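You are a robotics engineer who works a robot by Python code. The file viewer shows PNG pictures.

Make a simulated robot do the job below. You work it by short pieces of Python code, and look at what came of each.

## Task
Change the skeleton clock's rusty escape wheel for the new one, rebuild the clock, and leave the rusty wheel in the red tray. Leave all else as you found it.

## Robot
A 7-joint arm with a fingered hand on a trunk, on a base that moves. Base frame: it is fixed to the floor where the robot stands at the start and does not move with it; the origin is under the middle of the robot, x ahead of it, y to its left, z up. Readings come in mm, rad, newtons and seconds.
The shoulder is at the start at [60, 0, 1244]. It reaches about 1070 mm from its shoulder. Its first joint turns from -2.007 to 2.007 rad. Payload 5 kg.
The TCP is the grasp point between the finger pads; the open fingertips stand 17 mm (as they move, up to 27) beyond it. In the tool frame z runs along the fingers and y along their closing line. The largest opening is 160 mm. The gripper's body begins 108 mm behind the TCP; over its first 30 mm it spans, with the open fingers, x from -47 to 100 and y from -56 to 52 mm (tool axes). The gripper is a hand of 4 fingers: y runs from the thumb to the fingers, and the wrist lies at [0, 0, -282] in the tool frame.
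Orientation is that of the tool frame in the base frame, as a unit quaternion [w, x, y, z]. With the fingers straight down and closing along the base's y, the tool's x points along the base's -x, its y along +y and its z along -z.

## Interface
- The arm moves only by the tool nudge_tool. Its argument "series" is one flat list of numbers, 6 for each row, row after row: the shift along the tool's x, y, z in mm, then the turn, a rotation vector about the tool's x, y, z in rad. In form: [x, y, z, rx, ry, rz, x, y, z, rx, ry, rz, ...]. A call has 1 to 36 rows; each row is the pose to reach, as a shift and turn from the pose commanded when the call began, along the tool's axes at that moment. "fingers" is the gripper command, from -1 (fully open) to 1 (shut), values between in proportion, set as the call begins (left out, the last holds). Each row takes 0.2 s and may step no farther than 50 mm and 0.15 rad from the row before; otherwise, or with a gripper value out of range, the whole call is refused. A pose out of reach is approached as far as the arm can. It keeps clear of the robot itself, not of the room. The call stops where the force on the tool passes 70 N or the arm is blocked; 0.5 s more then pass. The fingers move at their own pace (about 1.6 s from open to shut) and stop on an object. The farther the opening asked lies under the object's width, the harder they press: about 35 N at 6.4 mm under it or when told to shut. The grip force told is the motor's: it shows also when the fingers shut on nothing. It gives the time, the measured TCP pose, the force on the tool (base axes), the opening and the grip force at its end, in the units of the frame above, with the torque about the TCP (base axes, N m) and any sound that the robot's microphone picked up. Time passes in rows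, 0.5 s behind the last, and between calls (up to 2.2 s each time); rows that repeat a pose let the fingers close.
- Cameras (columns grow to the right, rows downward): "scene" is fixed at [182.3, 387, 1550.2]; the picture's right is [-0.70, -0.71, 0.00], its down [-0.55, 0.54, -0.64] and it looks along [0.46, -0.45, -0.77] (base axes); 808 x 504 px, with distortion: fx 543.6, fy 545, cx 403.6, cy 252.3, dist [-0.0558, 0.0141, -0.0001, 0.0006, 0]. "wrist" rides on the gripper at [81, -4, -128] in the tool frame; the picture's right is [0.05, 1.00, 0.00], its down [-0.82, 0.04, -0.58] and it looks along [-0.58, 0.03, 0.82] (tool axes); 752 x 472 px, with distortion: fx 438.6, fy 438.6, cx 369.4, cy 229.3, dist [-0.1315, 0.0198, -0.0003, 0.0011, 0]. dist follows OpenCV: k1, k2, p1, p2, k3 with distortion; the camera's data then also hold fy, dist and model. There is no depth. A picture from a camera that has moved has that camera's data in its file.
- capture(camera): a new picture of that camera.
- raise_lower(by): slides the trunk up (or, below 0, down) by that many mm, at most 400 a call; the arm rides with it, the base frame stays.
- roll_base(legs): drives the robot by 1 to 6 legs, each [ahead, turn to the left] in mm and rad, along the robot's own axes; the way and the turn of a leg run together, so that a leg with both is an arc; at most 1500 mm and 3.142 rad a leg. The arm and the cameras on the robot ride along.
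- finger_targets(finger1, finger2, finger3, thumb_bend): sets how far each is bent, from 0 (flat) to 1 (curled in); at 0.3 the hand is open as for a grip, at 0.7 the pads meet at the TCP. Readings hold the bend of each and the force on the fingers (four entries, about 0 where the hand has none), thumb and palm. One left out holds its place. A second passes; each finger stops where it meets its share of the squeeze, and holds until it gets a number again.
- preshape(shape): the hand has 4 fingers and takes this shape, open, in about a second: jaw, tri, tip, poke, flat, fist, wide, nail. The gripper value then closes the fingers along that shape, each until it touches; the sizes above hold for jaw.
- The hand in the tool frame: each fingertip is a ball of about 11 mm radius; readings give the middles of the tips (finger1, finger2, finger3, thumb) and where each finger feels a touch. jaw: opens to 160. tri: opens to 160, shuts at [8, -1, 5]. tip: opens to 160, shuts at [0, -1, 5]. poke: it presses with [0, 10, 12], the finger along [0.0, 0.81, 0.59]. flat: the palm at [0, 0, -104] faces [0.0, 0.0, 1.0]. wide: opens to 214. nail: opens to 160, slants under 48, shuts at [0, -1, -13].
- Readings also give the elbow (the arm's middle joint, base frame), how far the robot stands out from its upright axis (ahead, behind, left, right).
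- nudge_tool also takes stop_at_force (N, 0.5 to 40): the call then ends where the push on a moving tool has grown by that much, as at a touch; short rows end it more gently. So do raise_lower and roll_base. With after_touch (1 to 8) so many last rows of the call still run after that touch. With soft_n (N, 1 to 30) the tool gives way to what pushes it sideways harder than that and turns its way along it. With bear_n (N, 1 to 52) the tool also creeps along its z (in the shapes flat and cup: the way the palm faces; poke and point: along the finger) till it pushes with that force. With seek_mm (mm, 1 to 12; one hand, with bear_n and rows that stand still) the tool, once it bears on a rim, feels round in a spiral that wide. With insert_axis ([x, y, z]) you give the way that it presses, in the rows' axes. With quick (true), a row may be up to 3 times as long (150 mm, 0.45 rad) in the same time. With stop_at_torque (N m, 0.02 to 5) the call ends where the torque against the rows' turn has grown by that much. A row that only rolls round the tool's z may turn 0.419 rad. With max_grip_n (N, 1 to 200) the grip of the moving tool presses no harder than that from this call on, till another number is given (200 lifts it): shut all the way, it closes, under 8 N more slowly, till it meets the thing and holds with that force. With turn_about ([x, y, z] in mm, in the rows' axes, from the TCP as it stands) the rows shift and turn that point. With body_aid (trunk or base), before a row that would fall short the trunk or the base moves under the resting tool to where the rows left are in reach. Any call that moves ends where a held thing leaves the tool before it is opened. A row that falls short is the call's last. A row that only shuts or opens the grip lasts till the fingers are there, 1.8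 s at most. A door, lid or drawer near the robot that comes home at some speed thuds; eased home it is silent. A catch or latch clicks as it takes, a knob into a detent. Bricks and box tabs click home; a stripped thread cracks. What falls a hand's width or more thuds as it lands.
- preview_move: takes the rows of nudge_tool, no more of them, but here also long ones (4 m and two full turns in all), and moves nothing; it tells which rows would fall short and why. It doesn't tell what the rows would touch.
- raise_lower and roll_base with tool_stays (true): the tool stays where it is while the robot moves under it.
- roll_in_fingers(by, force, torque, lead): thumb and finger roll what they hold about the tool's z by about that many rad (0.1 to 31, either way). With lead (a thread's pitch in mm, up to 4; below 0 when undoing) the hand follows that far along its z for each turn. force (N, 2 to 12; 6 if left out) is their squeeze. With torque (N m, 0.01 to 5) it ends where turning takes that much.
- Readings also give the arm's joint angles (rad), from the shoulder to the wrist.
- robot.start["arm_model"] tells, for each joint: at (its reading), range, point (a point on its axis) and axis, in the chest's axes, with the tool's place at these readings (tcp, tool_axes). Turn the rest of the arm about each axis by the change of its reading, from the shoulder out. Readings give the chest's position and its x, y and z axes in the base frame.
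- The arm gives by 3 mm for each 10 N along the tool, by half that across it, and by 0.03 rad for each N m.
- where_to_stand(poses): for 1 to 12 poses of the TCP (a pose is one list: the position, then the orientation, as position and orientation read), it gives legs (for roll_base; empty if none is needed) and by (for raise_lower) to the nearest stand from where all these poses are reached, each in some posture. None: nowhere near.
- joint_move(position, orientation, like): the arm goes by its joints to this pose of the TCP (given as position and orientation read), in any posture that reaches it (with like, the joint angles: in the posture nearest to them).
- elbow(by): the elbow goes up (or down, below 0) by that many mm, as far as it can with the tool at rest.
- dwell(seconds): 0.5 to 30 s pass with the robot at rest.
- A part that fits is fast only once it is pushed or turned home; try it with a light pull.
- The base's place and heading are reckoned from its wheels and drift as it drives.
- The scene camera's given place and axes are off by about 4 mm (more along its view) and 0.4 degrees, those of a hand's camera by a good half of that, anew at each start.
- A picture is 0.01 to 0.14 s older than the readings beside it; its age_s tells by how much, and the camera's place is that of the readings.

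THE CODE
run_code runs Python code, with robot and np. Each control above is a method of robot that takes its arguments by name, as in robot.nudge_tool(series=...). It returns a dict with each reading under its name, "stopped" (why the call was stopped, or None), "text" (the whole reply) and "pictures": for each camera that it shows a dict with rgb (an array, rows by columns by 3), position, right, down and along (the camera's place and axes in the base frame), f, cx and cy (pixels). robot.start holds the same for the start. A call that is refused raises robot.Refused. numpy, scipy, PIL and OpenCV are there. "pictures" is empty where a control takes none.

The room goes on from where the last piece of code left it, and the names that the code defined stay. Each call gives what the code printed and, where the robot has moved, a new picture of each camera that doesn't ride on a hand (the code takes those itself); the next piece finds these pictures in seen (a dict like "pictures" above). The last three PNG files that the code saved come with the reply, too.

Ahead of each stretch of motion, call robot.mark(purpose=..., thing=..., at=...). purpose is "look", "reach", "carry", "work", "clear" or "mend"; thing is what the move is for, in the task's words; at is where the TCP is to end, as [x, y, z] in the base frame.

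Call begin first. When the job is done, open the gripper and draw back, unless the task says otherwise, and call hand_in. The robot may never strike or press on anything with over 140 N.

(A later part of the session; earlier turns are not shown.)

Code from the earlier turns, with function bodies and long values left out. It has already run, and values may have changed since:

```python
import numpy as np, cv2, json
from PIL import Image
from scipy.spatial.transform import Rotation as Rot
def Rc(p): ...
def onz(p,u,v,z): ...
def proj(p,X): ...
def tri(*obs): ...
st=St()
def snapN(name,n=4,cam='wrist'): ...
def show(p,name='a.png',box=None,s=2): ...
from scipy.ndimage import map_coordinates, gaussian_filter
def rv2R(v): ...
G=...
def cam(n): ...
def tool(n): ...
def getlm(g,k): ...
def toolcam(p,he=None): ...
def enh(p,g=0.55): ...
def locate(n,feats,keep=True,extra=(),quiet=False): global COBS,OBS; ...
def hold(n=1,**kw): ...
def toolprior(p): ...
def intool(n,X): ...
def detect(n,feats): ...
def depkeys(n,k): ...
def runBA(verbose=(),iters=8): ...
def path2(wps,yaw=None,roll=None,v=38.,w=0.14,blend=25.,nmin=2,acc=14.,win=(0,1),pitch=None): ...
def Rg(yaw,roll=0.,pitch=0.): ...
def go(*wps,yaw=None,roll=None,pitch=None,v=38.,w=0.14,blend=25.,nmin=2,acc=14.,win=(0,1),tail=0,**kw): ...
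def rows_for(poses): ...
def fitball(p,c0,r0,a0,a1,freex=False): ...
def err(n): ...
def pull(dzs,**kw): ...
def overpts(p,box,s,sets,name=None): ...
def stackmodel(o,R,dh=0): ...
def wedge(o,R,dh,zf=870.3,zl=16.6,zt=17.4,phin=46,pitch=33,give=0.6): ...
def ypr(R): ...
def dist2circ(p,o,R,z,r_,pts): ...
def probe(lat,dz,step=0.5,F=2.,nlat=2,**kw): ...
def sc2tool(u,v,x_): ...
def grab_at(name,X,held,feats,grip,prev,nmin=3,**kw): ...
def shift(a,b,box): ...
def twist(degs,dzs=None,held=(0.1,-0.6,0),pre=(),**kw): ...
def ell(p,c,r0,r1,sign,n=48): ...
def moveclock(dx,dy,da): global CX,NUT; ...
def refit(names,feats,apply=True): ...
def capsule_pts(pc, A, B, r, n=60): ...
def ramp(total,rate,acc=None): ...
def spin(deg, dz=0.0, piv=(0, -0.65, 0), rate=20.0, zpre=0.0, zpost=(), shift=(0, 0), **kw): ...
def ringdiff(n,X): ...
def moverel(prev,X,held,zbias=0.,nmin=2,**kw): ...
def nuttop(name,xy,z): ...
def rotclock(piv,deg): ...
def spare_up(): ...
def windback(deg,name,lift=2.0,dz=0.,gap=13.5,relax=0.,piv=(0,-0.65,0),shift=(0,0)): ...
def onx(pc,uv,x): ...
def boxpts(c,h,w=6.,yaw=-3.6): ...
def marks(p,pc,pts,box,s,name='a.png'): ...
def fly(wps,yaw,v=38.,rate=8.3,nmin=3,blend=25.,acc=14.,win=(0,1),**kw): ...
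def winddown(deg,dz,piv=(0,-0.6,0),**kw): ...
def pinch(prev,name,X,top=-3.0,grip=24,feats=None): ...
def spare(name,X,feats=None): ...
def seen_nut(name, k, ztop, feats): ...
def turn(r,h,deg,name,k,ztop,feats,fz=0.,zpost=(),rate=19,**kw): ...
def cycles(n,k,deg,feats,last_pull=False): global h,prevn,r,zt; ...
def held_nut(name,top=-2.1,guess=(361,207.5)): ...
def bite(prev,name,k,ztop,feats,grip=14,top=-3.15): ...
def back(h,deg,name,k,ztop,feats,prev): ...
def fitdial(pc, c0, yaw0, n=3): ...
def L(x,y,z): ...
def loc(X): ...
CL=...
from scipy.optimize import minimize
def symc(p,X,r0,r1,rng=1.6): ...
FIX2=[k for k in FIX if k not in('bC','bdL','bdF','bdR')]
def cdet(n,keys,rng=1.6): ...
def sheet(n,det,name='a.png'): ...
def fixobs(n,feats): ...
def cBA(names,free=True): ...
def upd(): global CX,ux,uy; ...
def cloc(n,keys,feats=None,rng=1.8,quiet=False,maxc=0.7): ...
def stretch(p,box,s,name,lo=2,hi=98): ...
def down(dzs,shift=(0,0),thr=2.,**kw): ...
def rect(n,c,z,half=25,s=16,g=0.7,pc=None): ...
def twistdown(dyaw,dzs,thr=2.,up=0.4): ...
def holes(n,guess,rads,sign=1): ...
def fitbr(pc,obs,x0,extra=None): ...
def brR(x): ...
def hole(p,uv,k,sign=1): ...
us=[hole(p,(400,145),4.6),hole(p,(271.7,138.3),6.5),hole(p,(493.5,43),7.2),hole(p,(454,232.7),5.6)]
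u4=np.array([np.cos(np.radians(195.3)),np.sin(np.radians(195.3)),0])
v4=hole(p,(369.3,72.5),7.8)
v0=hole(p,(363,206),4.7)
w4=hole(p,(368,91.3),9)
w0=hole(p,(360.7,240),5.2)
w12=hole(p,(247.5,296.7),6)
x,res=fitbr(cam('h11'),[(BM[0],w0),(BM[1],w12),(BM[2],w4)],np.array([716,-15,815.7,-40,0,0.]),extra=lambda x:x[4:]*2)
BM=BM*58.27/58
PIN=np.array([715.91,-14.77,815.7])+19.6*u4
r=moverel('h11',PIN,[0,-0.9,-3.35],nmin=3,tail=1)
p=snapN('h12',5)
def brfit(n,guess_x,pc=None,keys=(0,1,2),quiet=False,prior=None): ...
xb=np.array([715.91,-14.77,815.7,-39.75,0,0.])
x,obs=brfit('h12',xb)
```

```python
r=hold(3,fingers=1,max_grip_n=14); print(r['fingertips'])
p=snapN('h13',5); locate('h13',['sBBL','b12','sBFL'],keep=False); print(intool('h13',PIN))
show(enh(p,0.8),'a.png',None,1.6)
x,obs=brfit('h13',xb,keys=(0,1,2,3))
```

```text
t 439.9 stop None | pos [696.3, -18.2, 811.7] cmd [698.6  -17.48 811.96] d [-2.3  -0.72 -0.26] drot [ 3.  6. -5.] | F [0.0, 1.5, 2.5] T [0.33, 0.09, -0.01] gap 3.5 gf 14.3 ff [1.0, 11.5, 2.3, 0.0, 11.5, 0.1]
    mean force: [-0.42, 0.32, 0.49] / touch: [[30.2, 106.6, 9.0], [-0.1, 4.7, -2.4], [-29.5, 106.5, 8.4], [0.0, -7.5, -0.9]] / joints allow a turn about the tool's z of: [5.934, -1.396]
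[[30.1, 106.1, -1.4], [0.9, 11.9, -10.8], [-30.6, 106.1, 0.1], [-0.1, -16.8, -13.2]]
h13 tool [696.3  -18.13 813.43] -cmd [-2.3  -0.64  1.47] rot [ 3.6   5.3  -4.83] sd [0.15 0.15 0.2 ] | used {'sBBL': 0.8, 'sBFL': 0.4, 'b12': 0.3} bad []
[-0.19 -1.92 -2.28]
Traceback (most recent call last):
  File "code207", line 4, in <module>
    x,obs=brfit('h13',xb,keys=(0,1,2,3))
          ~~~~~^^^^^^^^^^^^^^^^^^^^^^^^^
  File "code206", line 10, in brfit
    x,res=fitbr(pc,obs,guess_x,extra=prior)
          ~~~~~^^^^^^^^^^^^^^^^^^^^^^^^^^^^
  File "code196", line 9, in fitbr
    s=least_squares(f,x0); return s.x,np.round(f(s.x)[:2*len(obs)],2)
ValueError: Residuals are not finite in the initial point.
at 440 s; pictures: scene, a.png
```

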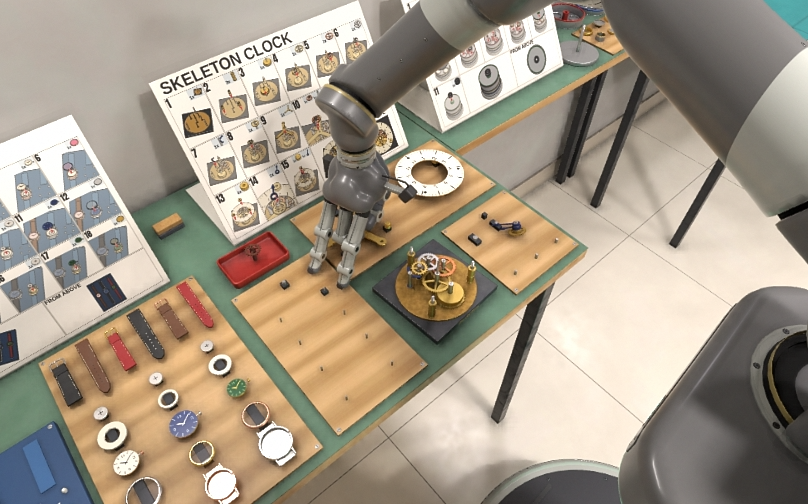

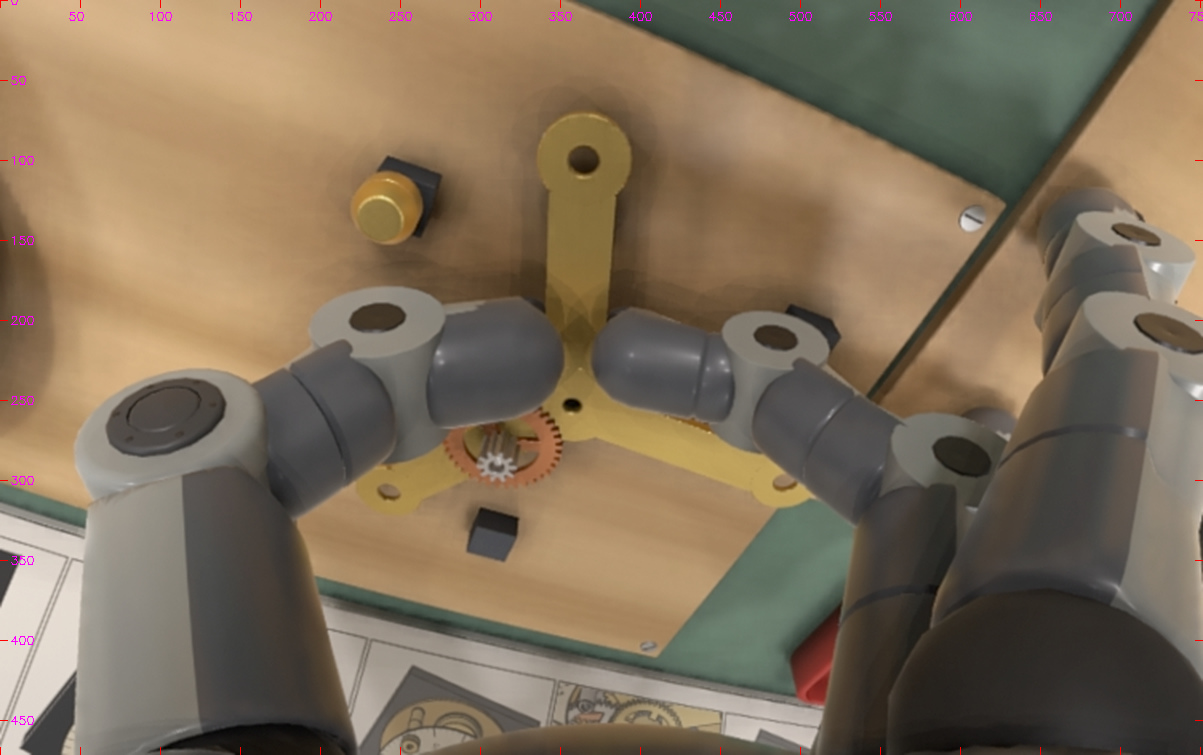

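```python
def brfit2(n,uvs,pc,x0,ks=(5.2,6.3,9.3,6.0)):
    obs=[]
    for k,uv in enumerate(uvs):
        if uv is None: continue
        try:
            u=hole(st.pics[n],uv,ks[k],1)
            if not np.all(np.isfinite(u)) or np.linalg.norm(u-uv)>3.5: raise ValueError
        except Exception: 
            print('hole',k,'kept guess'); u=np.array(uv,float)
        obs.append((BM[k],u))
    x,res=fitbr(pc,obs,x0); print(n,'bridge',x,res,[o[1] for o in obs]); return x,obs
x,obs=brfit2('h13',[(357,253),(242.7,306.7),(364.3,99.3),(490,301)],cam('h13'),xb)
robot.mark(purpose='carry',thing='the bridge',at=[513.,-44.,853.])
r=pull([1.5,4,8,12,16,18]); print(r['fingertips'])
p=snapN('h14',5); locate('h14',['sBBL','b12','sBFL'],keep=False)
show(enh(p,0.8),'a.png',None,1.6)
```

```text
h13 bridge [716.76 -14.67 815.46 -39.77   1.38   3.89] [-0.47 -0.32  0.05  0.12  0.16  0.18  0.25  0.02] [array([357.25, 253.  ]), array([242.54, 307.3 ]), array([364.31,  99.82]), array([489.05, 301.98])]
t 441.6 stop None | pos [697.0, -19.0, 828.8] cmd [698.6  -17.48 829.96] d [-1.6  -1.52 -1.16] drot [-3.  6. -7.] | F [-0.2, 0.1, -0.7] T [0.04, 0.0, 0.01] gap 3.5 gf 14.0 ff [0.0, 11.6, 0.0, 0.1, 11.5, 0.0]
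    touch: [-, [-0.1, 4.7, -1.4], -, [-0.2, -7.8, -0.9]] / joints allow a turn about the tool's z of: [5.934, -1.396]
[[30.0, 98.6, 2.8], [0.9, 11.9, -10.8], [-30.7, 101.6, 2.5], [-0.1, -16.8, -13.2]]
h14 tool [696.67 -19.87 829.9 ] -cmd [-1.93 -2.38 -0.06] rot [-3.66  5.03 -6.96] sd [0.16 0.24 0.33] | used {'sBBL': 0.5, 'sBFL': 0.2} bad []
at 442 s; pictures: scene, a.png
```

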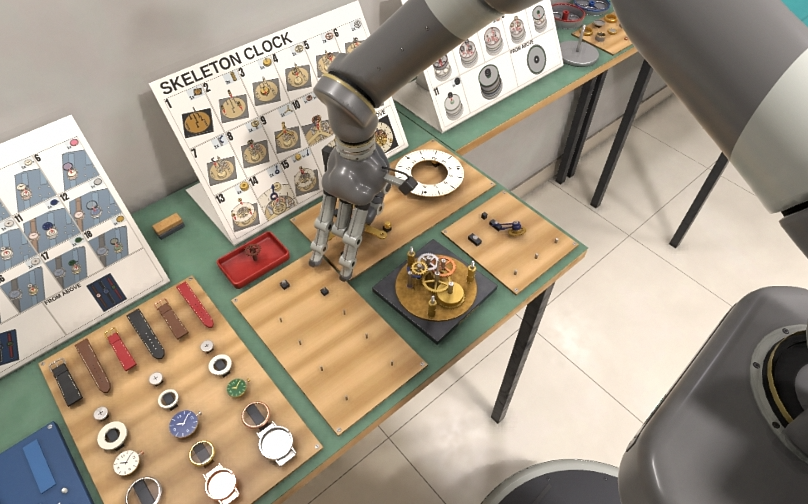

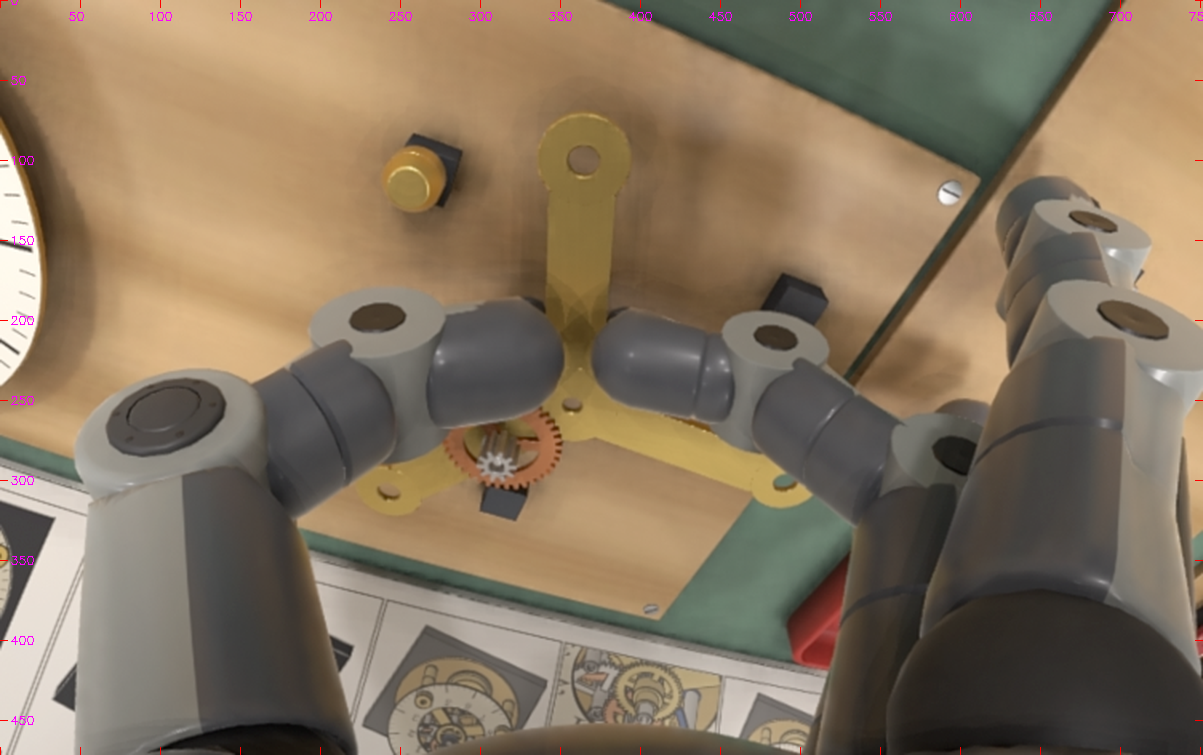

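```python
x12,obs12=brfit2('h12',[(359.4,253.5),(243.3,310.5),(366.6,101.2),(491.5,296.5)],cam('h12'),xb)
bias=[o[1]-proj(cam('h12'),xb[:3]+brR(xb)@o[0]) for o in obs12]; print('bias',bias)
x13,res=fitbr(cam('h13'),[(o[0],o[1]-b) for o,b in zip(obs,bias)],xb); print(x13,res)
t,Rt=tool('h13'); BT=Rt.T@(x13[:3]-t); BR=Rt.T@brR(x13); print('hub in tool',BT,[BT+BR@P for P in BM[1:]],'pinch top',BT+BR@(BM[2]*19.6/58.27))
# compare h13 and h14 pixels
ims=[]
for n in ('h12','h13','h14'):
    ims.append(np.hstack([show(enh(st.pics[n],0.8),None,b,8) for b in [(342,238,374,270),(226,292,258,324),(348,84,380,116),(474,284,506,316)]]))
Image.fromarray(np.vstack(ims)).save('a.png')
ck=np.degrees(np.arctan2(*(L(58,0,0)-L(0,0,0))[1::-1])); print('clock yaw',ck, [L(*CL[k]) for k in ('arb','n12','n4','n8')])
Rw=Rot.from_euler('z',ck,degrees=True).as_matrix()@BR.T; print(ypr(Rw))
```

```text
h12 bridge [715.81 -14.83 815.69 -39.78   0.02   0.16] [-0.22 -0.11  0.05  0.05  0.08  0.05  0.09  0.  ] [array([359.42, 253.55]), array([243.33, 310.54]), array([366.65, 101.19]), array([491.17, 297.1 ])]
bias [array([ 0.13, -0.15]), array([-0.19, -0.36]), array([-0.06, -0.55]), array([-0.09,  0.07])]
[716.88 -14.6  815.45 -39.74   1.34   3.75] [-0.25 -0.21  0.02  0.07  0.08  0.11  0.15  0.02]
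hub in tool [-20.76  -2.02  -2.11] [array([-54.13, -49.78,  -1.13]), array([37.44, -1.85,  0.47]), array([-40.69,  52.6 ,  -5.83])] pinch top [-1.19 -1.96 -1.25]
clock yaw 1.2753329514329776 [array([524.8 , -27.93, 883.46]), array([582.84, -26.54, 867.94]), array([492.65, -76.16, 867.84]), array([490.61,  18.88, 867.78])]
[56.44 -2.96  2.55]
at 442 s; pictures: a.png
```

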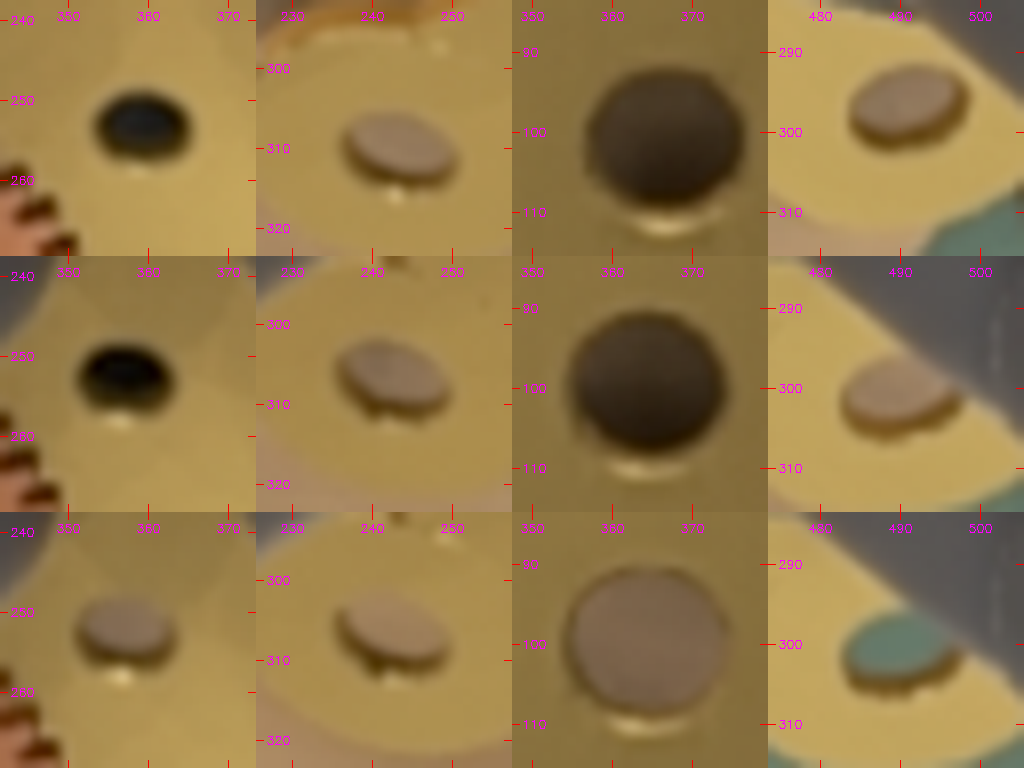

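```python
def match(na,nb,c,g,hw=10,mask=None):
    A=gaussian_filter(st.pics[na]['rgb'].astype(float),(0.6,0.6,0)); B=gaussian_filter(st.pics[nb]['rgb'].astype(float),(0.6,0.6,0))
    yy,xx=np.mgrid[-hw:hw+.1:.5,-hw:hw+.1:.5]; m=(xx**2+(yy/0.8)**2<=hw*hw)
    if mask is not None: m&=mask(xx,yy)
    xx,yy=xx[m],yy[m]; s=lambda I,u:np.stack([map_coordinates(I[...,k],[u[1]+yy,u[0]+xx],order=1) for k in range(3)],-1)
    a=s(A,c); a=a-a.mean(0); a/=np.linalg.norm(a)
    def f(u): b=s(B,u); b=b-b.mean(0); return -(a*b).sum()/np.linalg.norm(b)
    o=minimize(f,g,method='Nelder-Mead',options=dict(xatol=.01,fatol=1e-6,initial_simplex=np.array([g,np.add(g,[.5,0]),np.add(g,[0,.5])]))); return o.x,-o.fun
ref=[proj(cam('h12'),xb[:3]+brR(xb)@P) for P in BM]
U=[match('h12','h13',ref[0],(357.2,253),8.5),match('h12','h13',ref[1],(242.6,307.5),9.5),match('h12','h13',ref[2],(364.3,100.2),13),match('h12','h13',ref[3],(489.8,301.2),10,lambda x,y:(x-y*1.2)<4)]
print(U)
for pr in (None,lambda x:np.array([(x[2]-816.1)/2.0]),lambda x:np.array([(x[2]-816.1)/0.3])):
    x13,res=fitbr(cam('h13'),[(P,u[0]) for P,u in zip(BM,U)],xb,extra=pr); t,Rt=tool('h13'); BT=Rt.T@(x13[:3]-t); BR=Rt.T@brR(x13)
    print(x13,res,'pinch top',BT+BR@(BM[2]*19.6/58.27),ypr(Rot.from_euler('z',ck,degrees=True).as_matrix()@BR.T))
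```

```text
[(array([357.16, 252.9 ]), np.float64(0.9904432391965601)), (array([242.83, 307.59]), np.float64(0.9607967569945537)), (array([364.43, 100.59]), np.float64(0.9872680765961495)), (array([490.31, 301.17]), np.float64(0.982006133189156))]
[716.25 -14.64 816.29 -39.62   1.77   2.73] [ 0.05  0.15  0.03 -0.04 -0.01 -0.08 -0.07 -0.03] pinch top [-0.55 -1.89 -2.45] [56.29 -2.74  1.45]
[716.28 -14.64 816.24 -39.62   1.75   2.77] [ 0.05  0.14  0.05 -0.03 -0.01 -0.08 -0.09 -0.02] pinch top [-0.58 -1.89 -2.39] [56.29 -2.75  1.5 ]
[716.35 -14.61 816.11 -39.62   1.7    2.88] [ 0.06  0.09  0.12 -0.01 -0.01 -0.09 -0.17 -0.01] pinch top [-0.66 -1.89 -2.22] [56.29 -2.76  1.62]
at 442 s; pictures: none, as the robot has not moved
```

```python
x13,res=fitbr(cam('h13'),[(P,u[0]) for P,u in zip(BM,U)],xb,extra=lambda x:np.array([(x[2]-816.1)/2.0])); t,Rt=tool('h13'); BT=Rt.T@(x13[:3]-t); BR=Rt.T@brR(x13)
Rw=Rot.from_euler('z',ck,degrees=True).as_matrix()@BR.T; y_=ypr(Rw)
Rc_=rv2R(np.array([4,-4,6])/1000)@Rw; y_=ypr(Rc_); print(y_)
tgt=L(0,0,893.5)-Rw@BT; print(tgt)
P=tgt+[1.6,1.0,0]
r=go(st.p+[-5,0,45],np.array([640,-28,912.]),P+[8,0,20],P,yaw=y_[0],roll=y_[1],pitch=y_[2],v=30,acc=9,win=(0.15,0.85),tail=1)
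p=snapN('h15',6); show(enh(p,0.8),'a.png',None,1.6)
```

```text
[56.62 -2.81  1.18]
[512.14 -43.74 891.04]
t 444.4 stop None | pos [510.4, -42.5, 892.5] cmd [513.74 -42.74 891.04] d [-3.34  0.24  1.46] drot [-2.  9. -9.] | F [0.1, 0.3, -0.8] T [-0.03, 0.05, -0.03] gap 3.4 gf 14.2 ff [0.1, 10.9, 0.1, 0.0, 10.8, 0.1]
    touch: [-, [-0.5, 4.4, -2.4], -, [-0.1, -7.5, -0.8]] / joints allow a turn about the tool's z of: [6.283, -1.047]
at 444 s; pictures: scene, a.png
```

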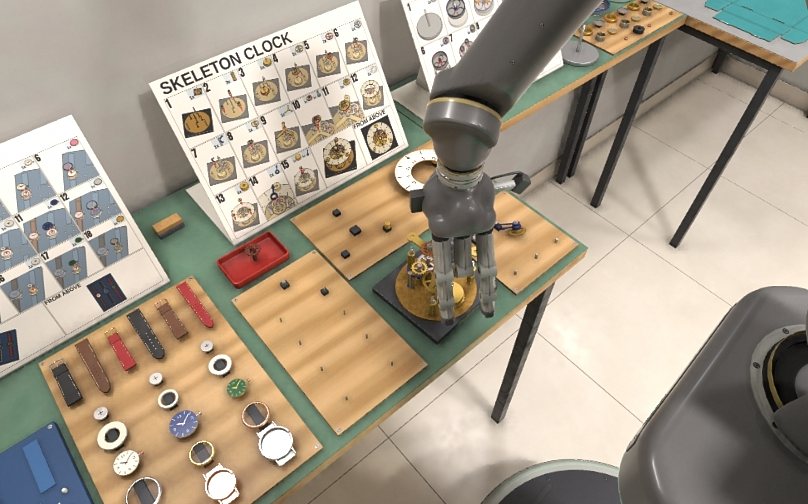

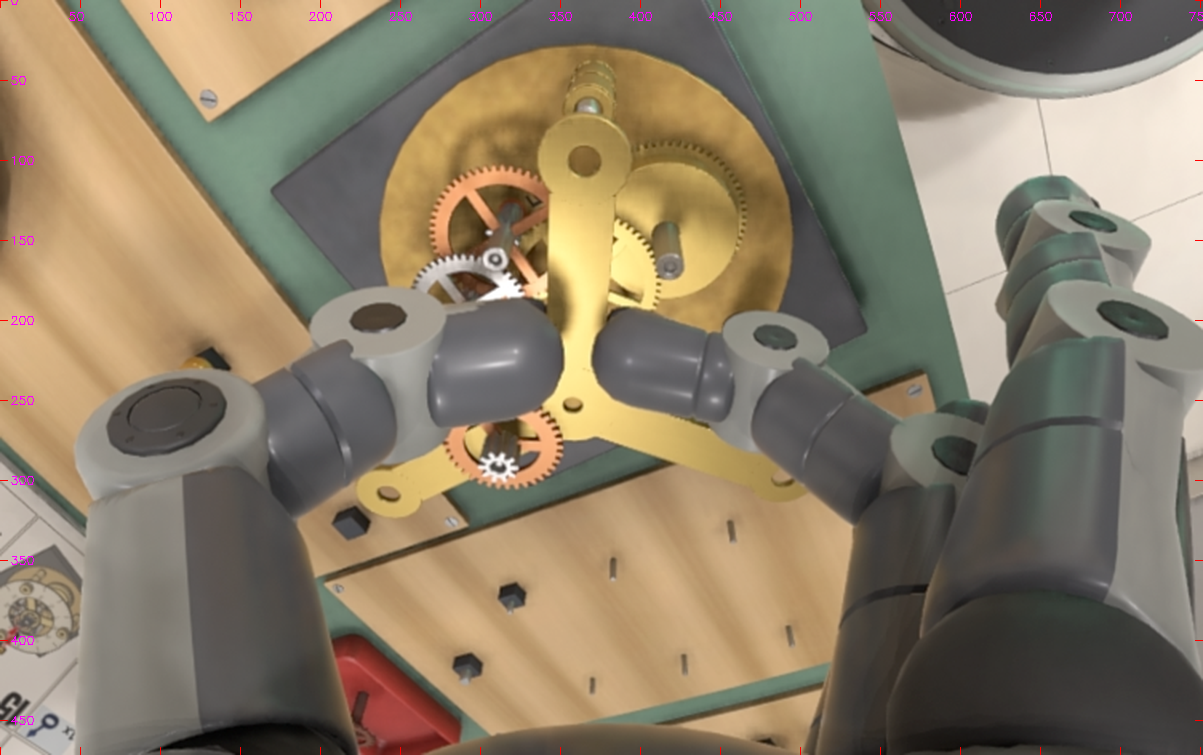

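```python
FIX3=FIX2+['pC','pG']
cloc('h15',['n4','barrel','third'],feats=FIX3)
def inhand(n,x0=None,keys=(0,1,2,3),refn='h14'):
    pc=toolcam(st.pics[n]); U=[]
    g=[proj(pc,BT+BR@P) for P in BM]
    ms=[(8.0,None),(9.5,None),(13,None),(10,lambda x,y:(x-y*1.2)<3)]
    for k in keys: U.append(match('h12',n,ref[k],g[k],*ms[k]))
    print([ (np.round(u[0]-g[k],2),round(u[1],2)) for u,k in zip(U,keys)])
    return U
U=inhand('h15')
ims=[]
for n in ('h14','h15'):
    ims.append(np.hstack([show(enh(st.pics[n],0.8),None,b,8) for b in [(342,238,374,270),(226,292,258,324),(348,84,380,116),(474,284,506,316)]]))
Image.fromarray(np.vstack(ims)).save('a.png')
def brworld(n):
    t,Rt=tool(n); W=[t+Rt@(BT+BR@P) for P in BM]; S=[L(*CL[k]) for k in ('arb','n12','n4','n8')]
    for w,s_,k in zip(W,S,('arb','n12','n4','n8')): print('  ',k,'hole - stud',np.round(w-s_,2))
    print('   ypr',Rot.from_matrix(Rt@BR).as_euler('ZYX',degrees=True)); return W,S
W,S=brworld('h15')
marks(enh(st.pics['h15'],0.8),cam('h15'),np.array([L(*CL[k]) for k in CL]+[getlm(G,k) for k in FIX3 if k[0] in 'pb']),(0,0,752,472),1.6,'b.png')
```

```text
h15 tool [511.14 -43.47 891.81] err [-2.6  -0.72  0.77] rot [-0.9   9.81 -7.76] {'n4': 1.1, 'barrel': 0.6, 'third': 0.2, 'pF': 0.4, 'sRBL': 0.3, 'sBFL': 0.3, 'sLBR': 0.3, 'sLFR': 0.5, 'pC': 6.8, 'pG': 0.7, 'b8': 0.2}
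[(array([0.18, 1.2 ]), np.float64(0.82)), (array([-0.23,  1.18]), np.float64(0.95)), (array([0.86, 1.09]), np.float64(0.87)), (array([-0.86, -1.81]), np.float64(0.67))]
   arb hole - stud [-0.91  0.29 10.79]
   n12 hole - stud [-0.69  0.09 25.98]
   n4 hole - stud [-1.19  0.12 26.44]
   n8 hole - stud [-1.11  0.5  26.81]
   ypr [1.17 0.33 0.19]
at 444 s; pictures: a.png, b.png
```

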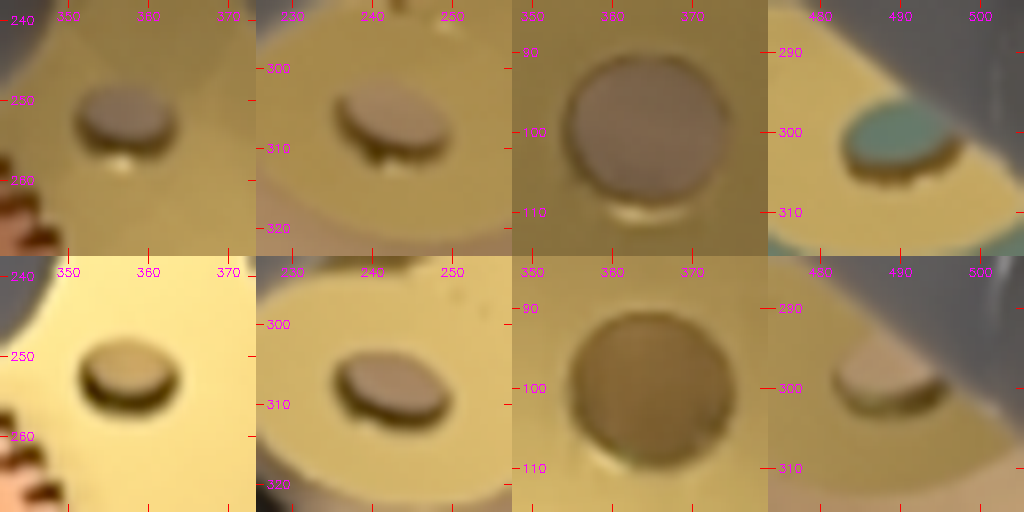

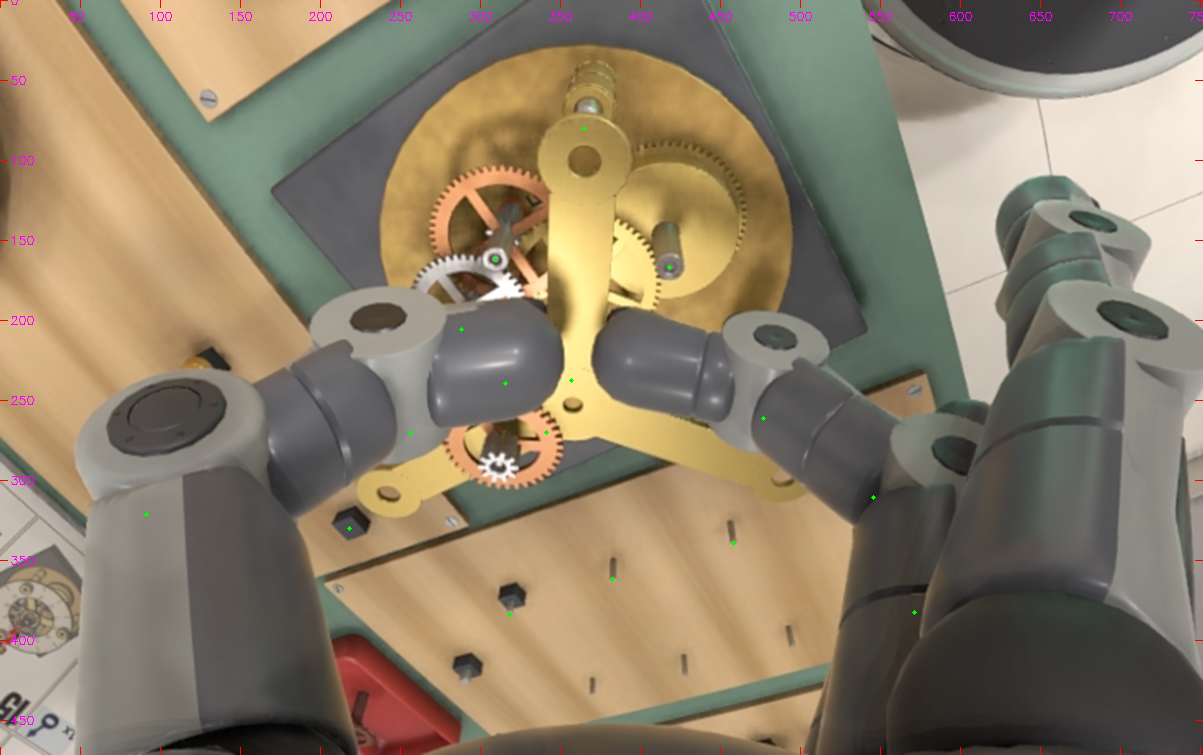

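```python
FIX3=FIX2+['pG']
cloc('h15',['barrel','third'],feats=FIX3)
U13=[np.array(u) for u in [(357.16,252.9),(242.83,307.59),(364.43,100.59),(490.31,301.17)]]
U15=[u+d for u,d in zip(U13,[(0.5,0.35),(-0.1,1.4),(0.65,0.35),(-1.5,-2.3)])]
def setinhand(n,Us,ztop=-2.4,sz=1.0):
    global BT,BR
    t,Rt=tool(n); x0=np.r_[t+Rt@BT,Rot.from_matrix(Rt@BR).as_euler('ZYX',degrees=True)]
    ex=lambda x:np.array([(intool(n,x[:3]+brR(x)@(BM[2]*19.6/58.27))[2]-ztop)/sz*0.2])
    x,res=fitbr(cam(n),[(P,u) for P,u in zip(BM,Us) if u is not None],x0,extra=ex); BT=Rt.T@(x[:3]-t); BR=Rt.T@brR(x)
    print(x,res,'pinch top',BT+BR@(BM[2]*19.6/58.27),'hub',BT)
setinhand('h15',U15,sz=0.4); W,S=brworld('h15')
```

```text
h15 tool [511.2  -43.36 891.77] err [-2.54 -0.61  0.73] rot [-1.17  9.99 -7.97] {'barrel': 0.8, 'third': 0.0, 'pF': 0.3, 'sRBL': 0.2, 'sBFL': 0.3, 'sLBR': 0.3, 'sLFR': 0.4, 'pG': 0.7, 'b8': 0.2}
[524.11 -27.19 893.64   1.03  -0.84  -0.61] [-0.21 -0.29 -0.17  0.06  0.06  0.23  0.32  0.01] pinch top [-0.98 -1.75 -1.83] hub [-20.57  -1.8   -2.36]
   arb hole - stud [-0.69  0.75 10.18]
   n12 hole - stud [-0.48  0.4  26.56]
   n4 hole - stud [-1.1   0.66 25.82]
   n8 hole - stud [-0.76  1.04 24.86]
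   ypr [ 1.03 -0.84 -0.61]
at 444 s; pictures: none, as the robot has not moved
```

```python
def align(n,hubz,rot=True,gain=1.0):
    t,Rt=tool(n); hub=t+Rt@BT
    dR=Rot.from_euler('z',ck,degrees=True).as_matrix()@(Rt@BR).T if rot else np.eye(3)
    t2=L(0,0,hubz)-dR@Rt@BT; d=t2-t; d[:2]*=gain
    return st.p+d,ypr(dR@st.R)
P,y_=align('h15',889.3); print(P-st.p,y_)
r=go(P,yaw=y_[0],roll=y_[1],pitch=y_[2],nmin=3,tail=1)
p=snapN('h16',6); cloc('h16',['barrel','third'],feats=FIX3); W,S=brworld('h16')
def strip(ns):
    ims=[np.hstack([show(enh(st.pics[n],0.8),None,b,8) for b in [(342,238,374,270),(226,292,258,324),(348,84,380,116),(474,284,506,316)]]) for n in ns]
    Image.fromarray(np.vstack(ims)).save('a.png')
strip(['h15','h16'])
```

```text
[ 0.78 -0.75 -4.32] [56.87 -1.77  1.15]
t 445.5 stop None | pos [511.9, -42.9, 887.9] cmd [514.52 -43.49 886.72] d [-2.62  0.59  1.18] drot [-3.  7. -4.] | F [0.5, -0.1, -0.1] T [-0.02, 0.03, -0.02] gap 3.4 gf 14.3 ff [0.0, 10.9, 0.0, 0.0, 11.0, 0.0]
    touch: [-, [-0.7, 4.6, -2.1], -, [0.0, -7.4, -0.8]] / joints allow a turn about the tool's z of: [6.283, -1.047]
h16 tool [512.73 -43.72 888.18] err [-1.8  -0.23  1.47] rot [-1.99  6.97 -4.68] {'barrel': 2.0, 'third': 0.0, 'pF': 0.6, 'sRBL': 0.0, 'sBFL': 0.3, 'sLBR': 0.3, 'sLFR': 0.4, 'pG': 0.6, 'b8': 0.2}
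   arb hole - stud [0.74 0.46 6.6 ]
   n12 hole - stud [ 0.95  0.56 22.3 ]
   n4 hole - stud [ 0.69  0.13 22.15]
   n8 hole - stud [ 0.3   0.5  22.14]
   ypr [ 1.46 -0.18 -0.04]
at 446 s; pictures: scene, a.png
```

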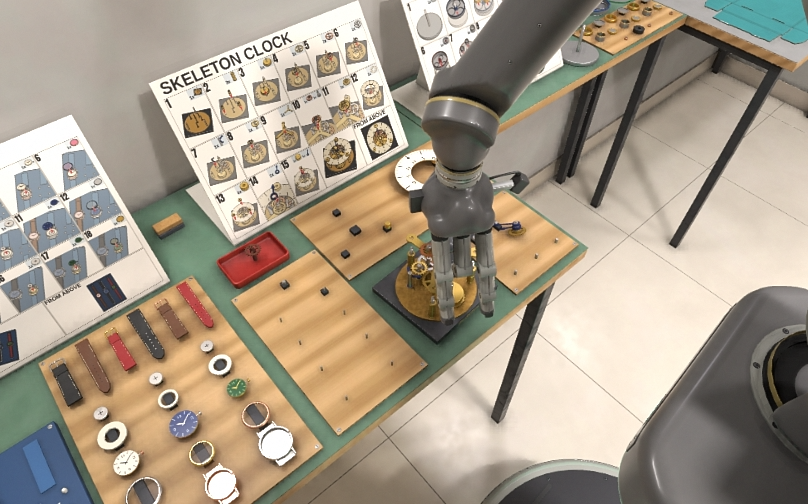

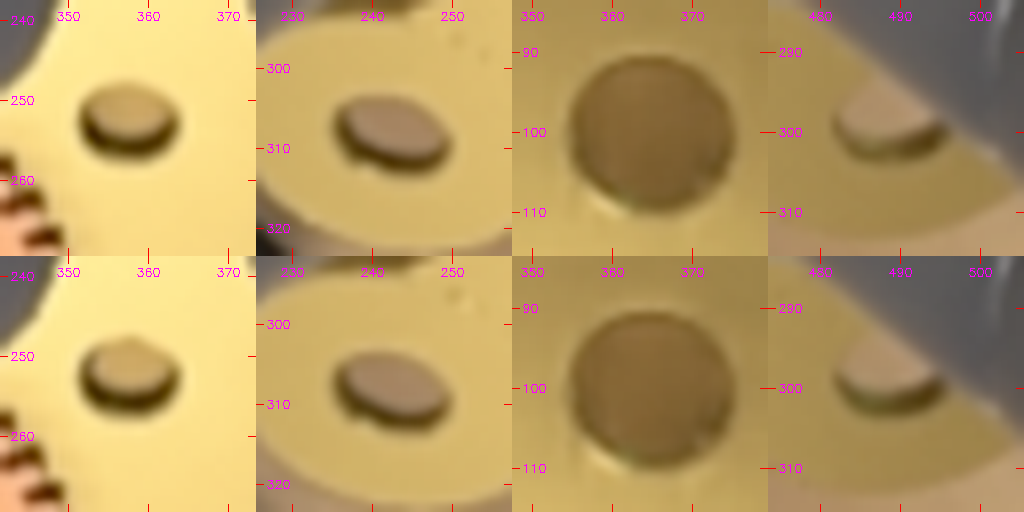

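```python
r=down([-0.8,-1.6,-2.4,-3.1,-3.8,-4.5,-5.3,-6.3,-7.5,-9],shift=(-0.55,-0.4),thr=2.2)
p=snapN('h17',6); cloc('h17',['barrel','third'],feats=FIX3); W,S=brworld('h17')
strip(['h16','h17']); show(enh(p,0.8),'b.png',None,1.6)
```

```text
t 447.8 stop None | pos [512.8, -43.0, 879.0] cmd [513.97 -43.89 877.72] d [-1.17  0.89  1.28] drot [-3.  7. -4.] | F [-0.5, 1.0, 0.3] T [-0.01, -0.01, 0.0] gap 3.4 gf 13.9 ff [0.0, 11.2, 0.0, 0.1, 10.8, 0.0]
    touch: [-, [-0.5, 5.4, -1.6], -, [0.4, -8.1, -1.2]] / joints allow a turn about the tool's z of: [6.283, -1.047]
h17 tool [512.43 -44.05 879.58] err [-1.54 -0.16  1.86] rot [-1.83  6.24 -4.75] {'barrel': 3.9, 'third': 0.1, 'pF': 0.4, 'sRBL': 0.6, 'sBFL': 0.5, 'sLBR': 0.6, 'pG': 1.0, 'b8': 0.3}
   arb hole - stud [ 0.44  0.13 -1.99]
   n12 hole - stud [ 0.65  0.22 13.75]
   n4 hole - stud [ 0.39 -0.2  13.53]
   n8 hole - stud [ 0.01  0.17 13.53]
   ypr [ 1.45 -0.22 -0.03]
at 448 s; pictures: scene, a.png, b.png
```

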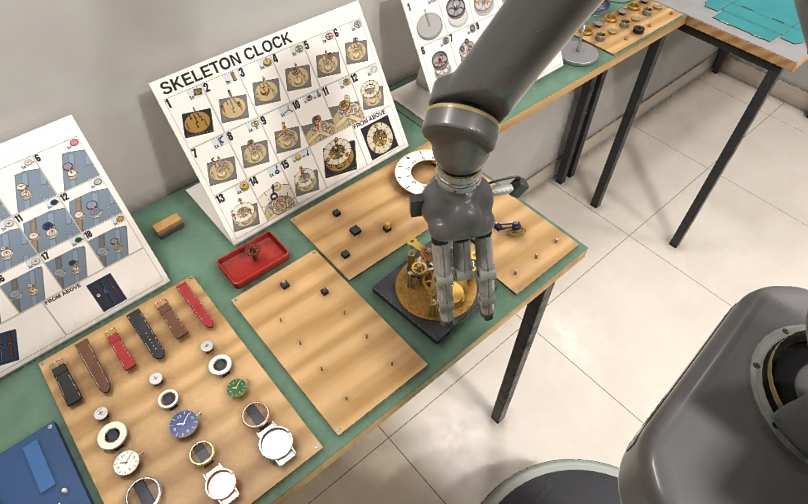

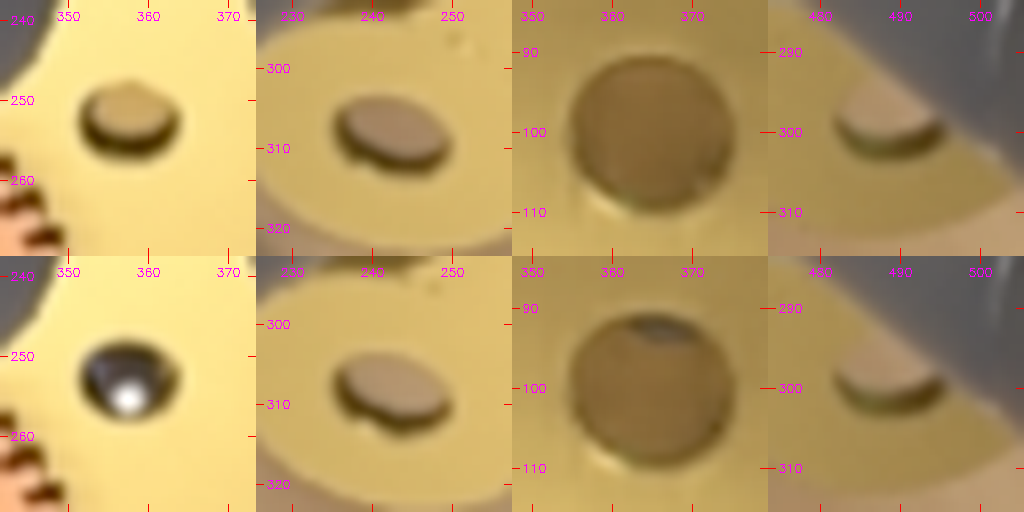

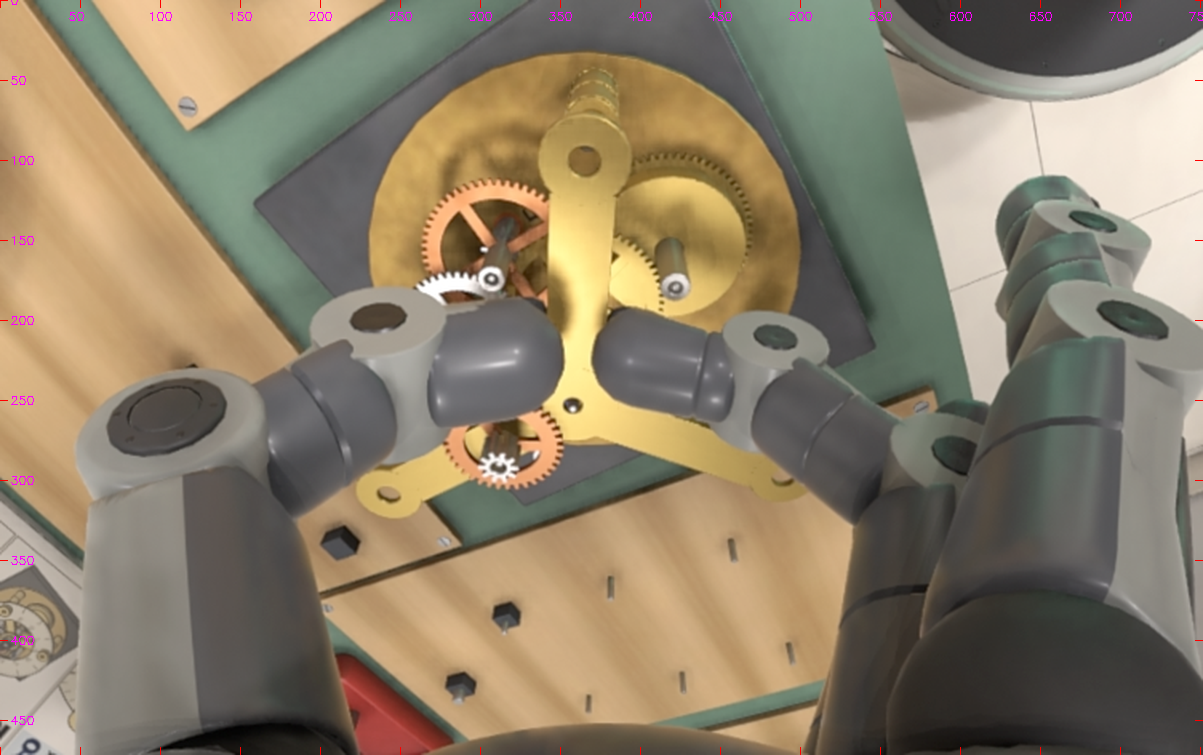

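```python
r=down([-2,-5,-7.5,-9,-10,-10.8,-11.6,-12.5,-13.8,-15.5,-17],shift=(-0.2,0),thr=2.2)
p=snapN('h18',6); cloc('h18',['third'],feats=FIX3); W,S=brworld('h18')
strip(['h17','h18']); show(enh(p,0.8),'b.png',None,1.6)
```

```text
t 450.3 stop None | pos [513.1, -43.5, 861.1] cmd [513.77 -43.89 860.72] d [-0.67  0.39  0.38] drot [-3.  6. -7.] | F [-0.4, 0.7, -0.8] T [0.04, 0.03, -0.01] gap 2.8 gf 14.0 ff [0.0, 11.7, 0.0, 0.0, 11.0, 0.0]
    touch: [-, [0.9, 4.9, -1.1], -, [-1.1, -8.2, -0.7]] / joints allow a turn about the tool's z of: [6.283, -1.047]
h18 tool [512.67 -43.97 861.65] err [-1.1  -0.08  0.93] rot [-3.    5.51 -6.4 ] {'pF': 0.5, 'pD': 1.3, 'sRBL': 0.4, 'sBFL': 0.9, 'pG': 1.4}
   arb hole - stud [  0.71   0.19 -19.93]
   n12 hole - stud [ 0.92  0.18 -4.14]
   n4 hole - stud [ 0.58 -0.08 -4.38]
   n8 hole - stud [ 0.35  0.29 -4.49]
   ypr [ 1.36 -0.26 -0.1 ]
at 450 s; pictures: scene, a.png, b.png
```

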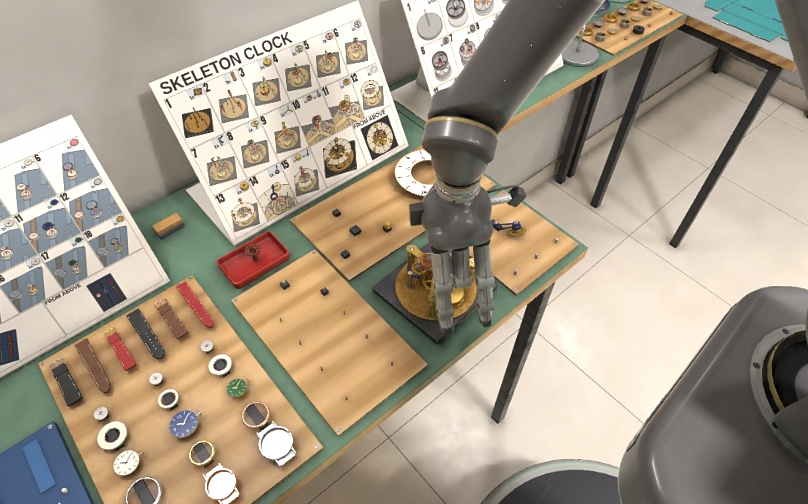

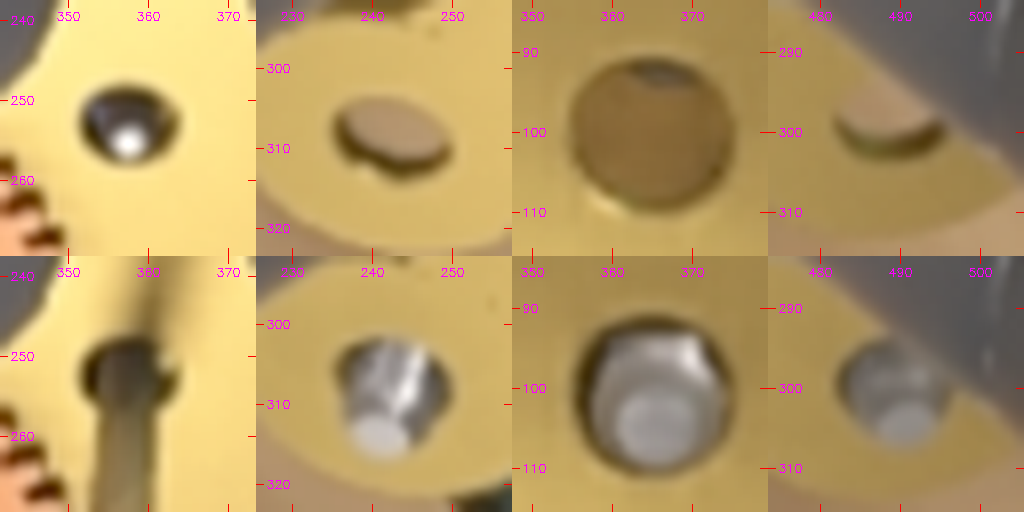

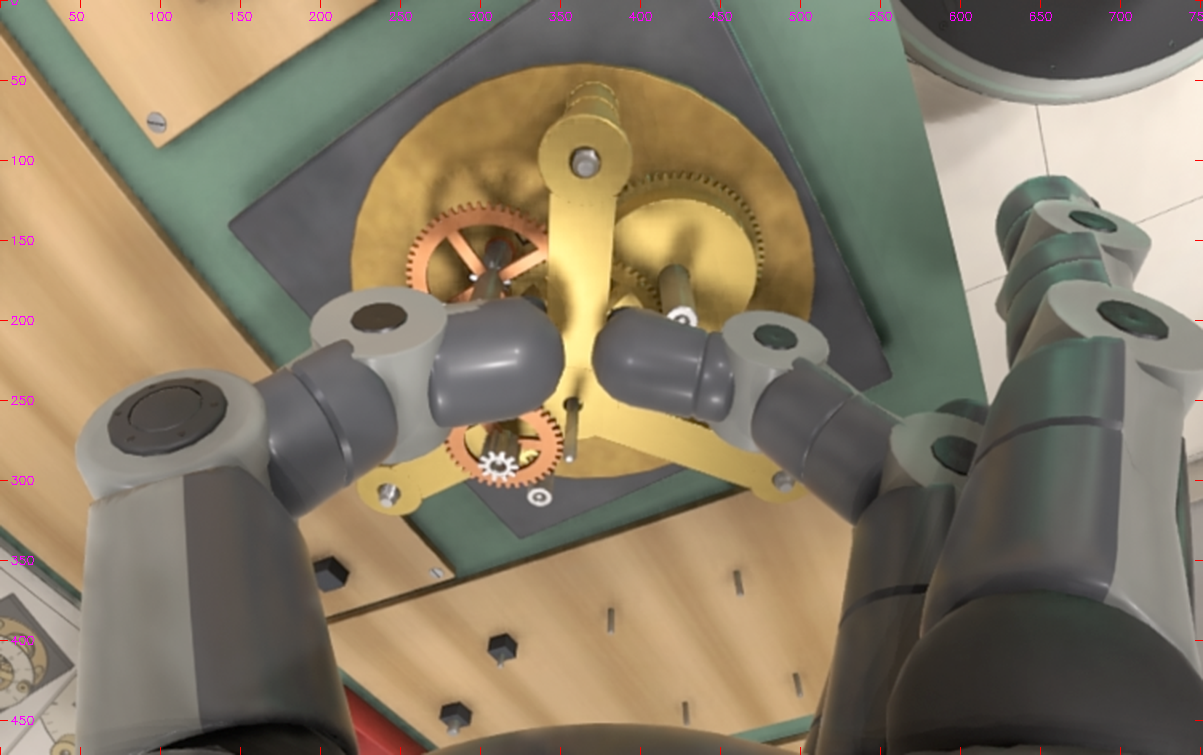

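```python
r=down([-1.5,-3.5,-5,-6.2,-7.2,-8,-8.8,-9.5],shift=(-0.2,0),thr=2.6)
p=snapN('h19',6); cloc('h19',['n4','n12','arb'],feats=FIX3); W,S=brworld('h19')
show(enh(p,0.8),'b.png',None,1.6)
```

```text
t 451.9 stop stopped in row 5: the force on the tool changed by as much as was asked; the commanded pose now lies on the row's line, as far along as the tool got | pos [511.2, -43.4, 857.5] cmd [513.57 -43.89 851.22] d [-2.37  0.49  6.28] drot [-3.  6. -7.] | F [0.3, 0.9, 0.5] T [0.02, -0.01, -0.03] gap 2.8 gf 14.1 ff [0.0, 12.1, 0.0, 0.0, 11.5, 0.0]
    touch: [-, [1.0, 5.1, -0.6], -, [-1.1, -8.1, -1.2]] / joints allow a turn about the tool's z of: [6.283, -1.047] / stopped in row 5: the force on the tool changed by as much as was asked; the commanded pose now lies on the row's line, as far along as the tool got
stopped between -6.2 -7.2 st.p [513.57 -43.89 854.02]
h19 tool [512.28 -44.02 856.99] err [-1.3  -0.13  2.97] rot [-2.46  5.86 -5.54] {'n4': 0.1, 'n12': 0.4, 'arb': 0.3, 'pE': 4.8, 'pF': 0.9, 'pD': 3.0, 'sRBL': 0.3, 'sBFL': 0.1, 'pG': 1.5}
   arb hole - stud [  0.3    0.15 -24.59]
   n12 hole - stud [ 0.51  0.2  -8.82]
   n4 hole - stud [ 0.21 -0.15 -9.05]
   n8 hole - stud [-0.1   0.22 -9.11]
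   ypr [ 1.41 -0.24 -0.07]
at 452 s; pictures: scene, b.png
```

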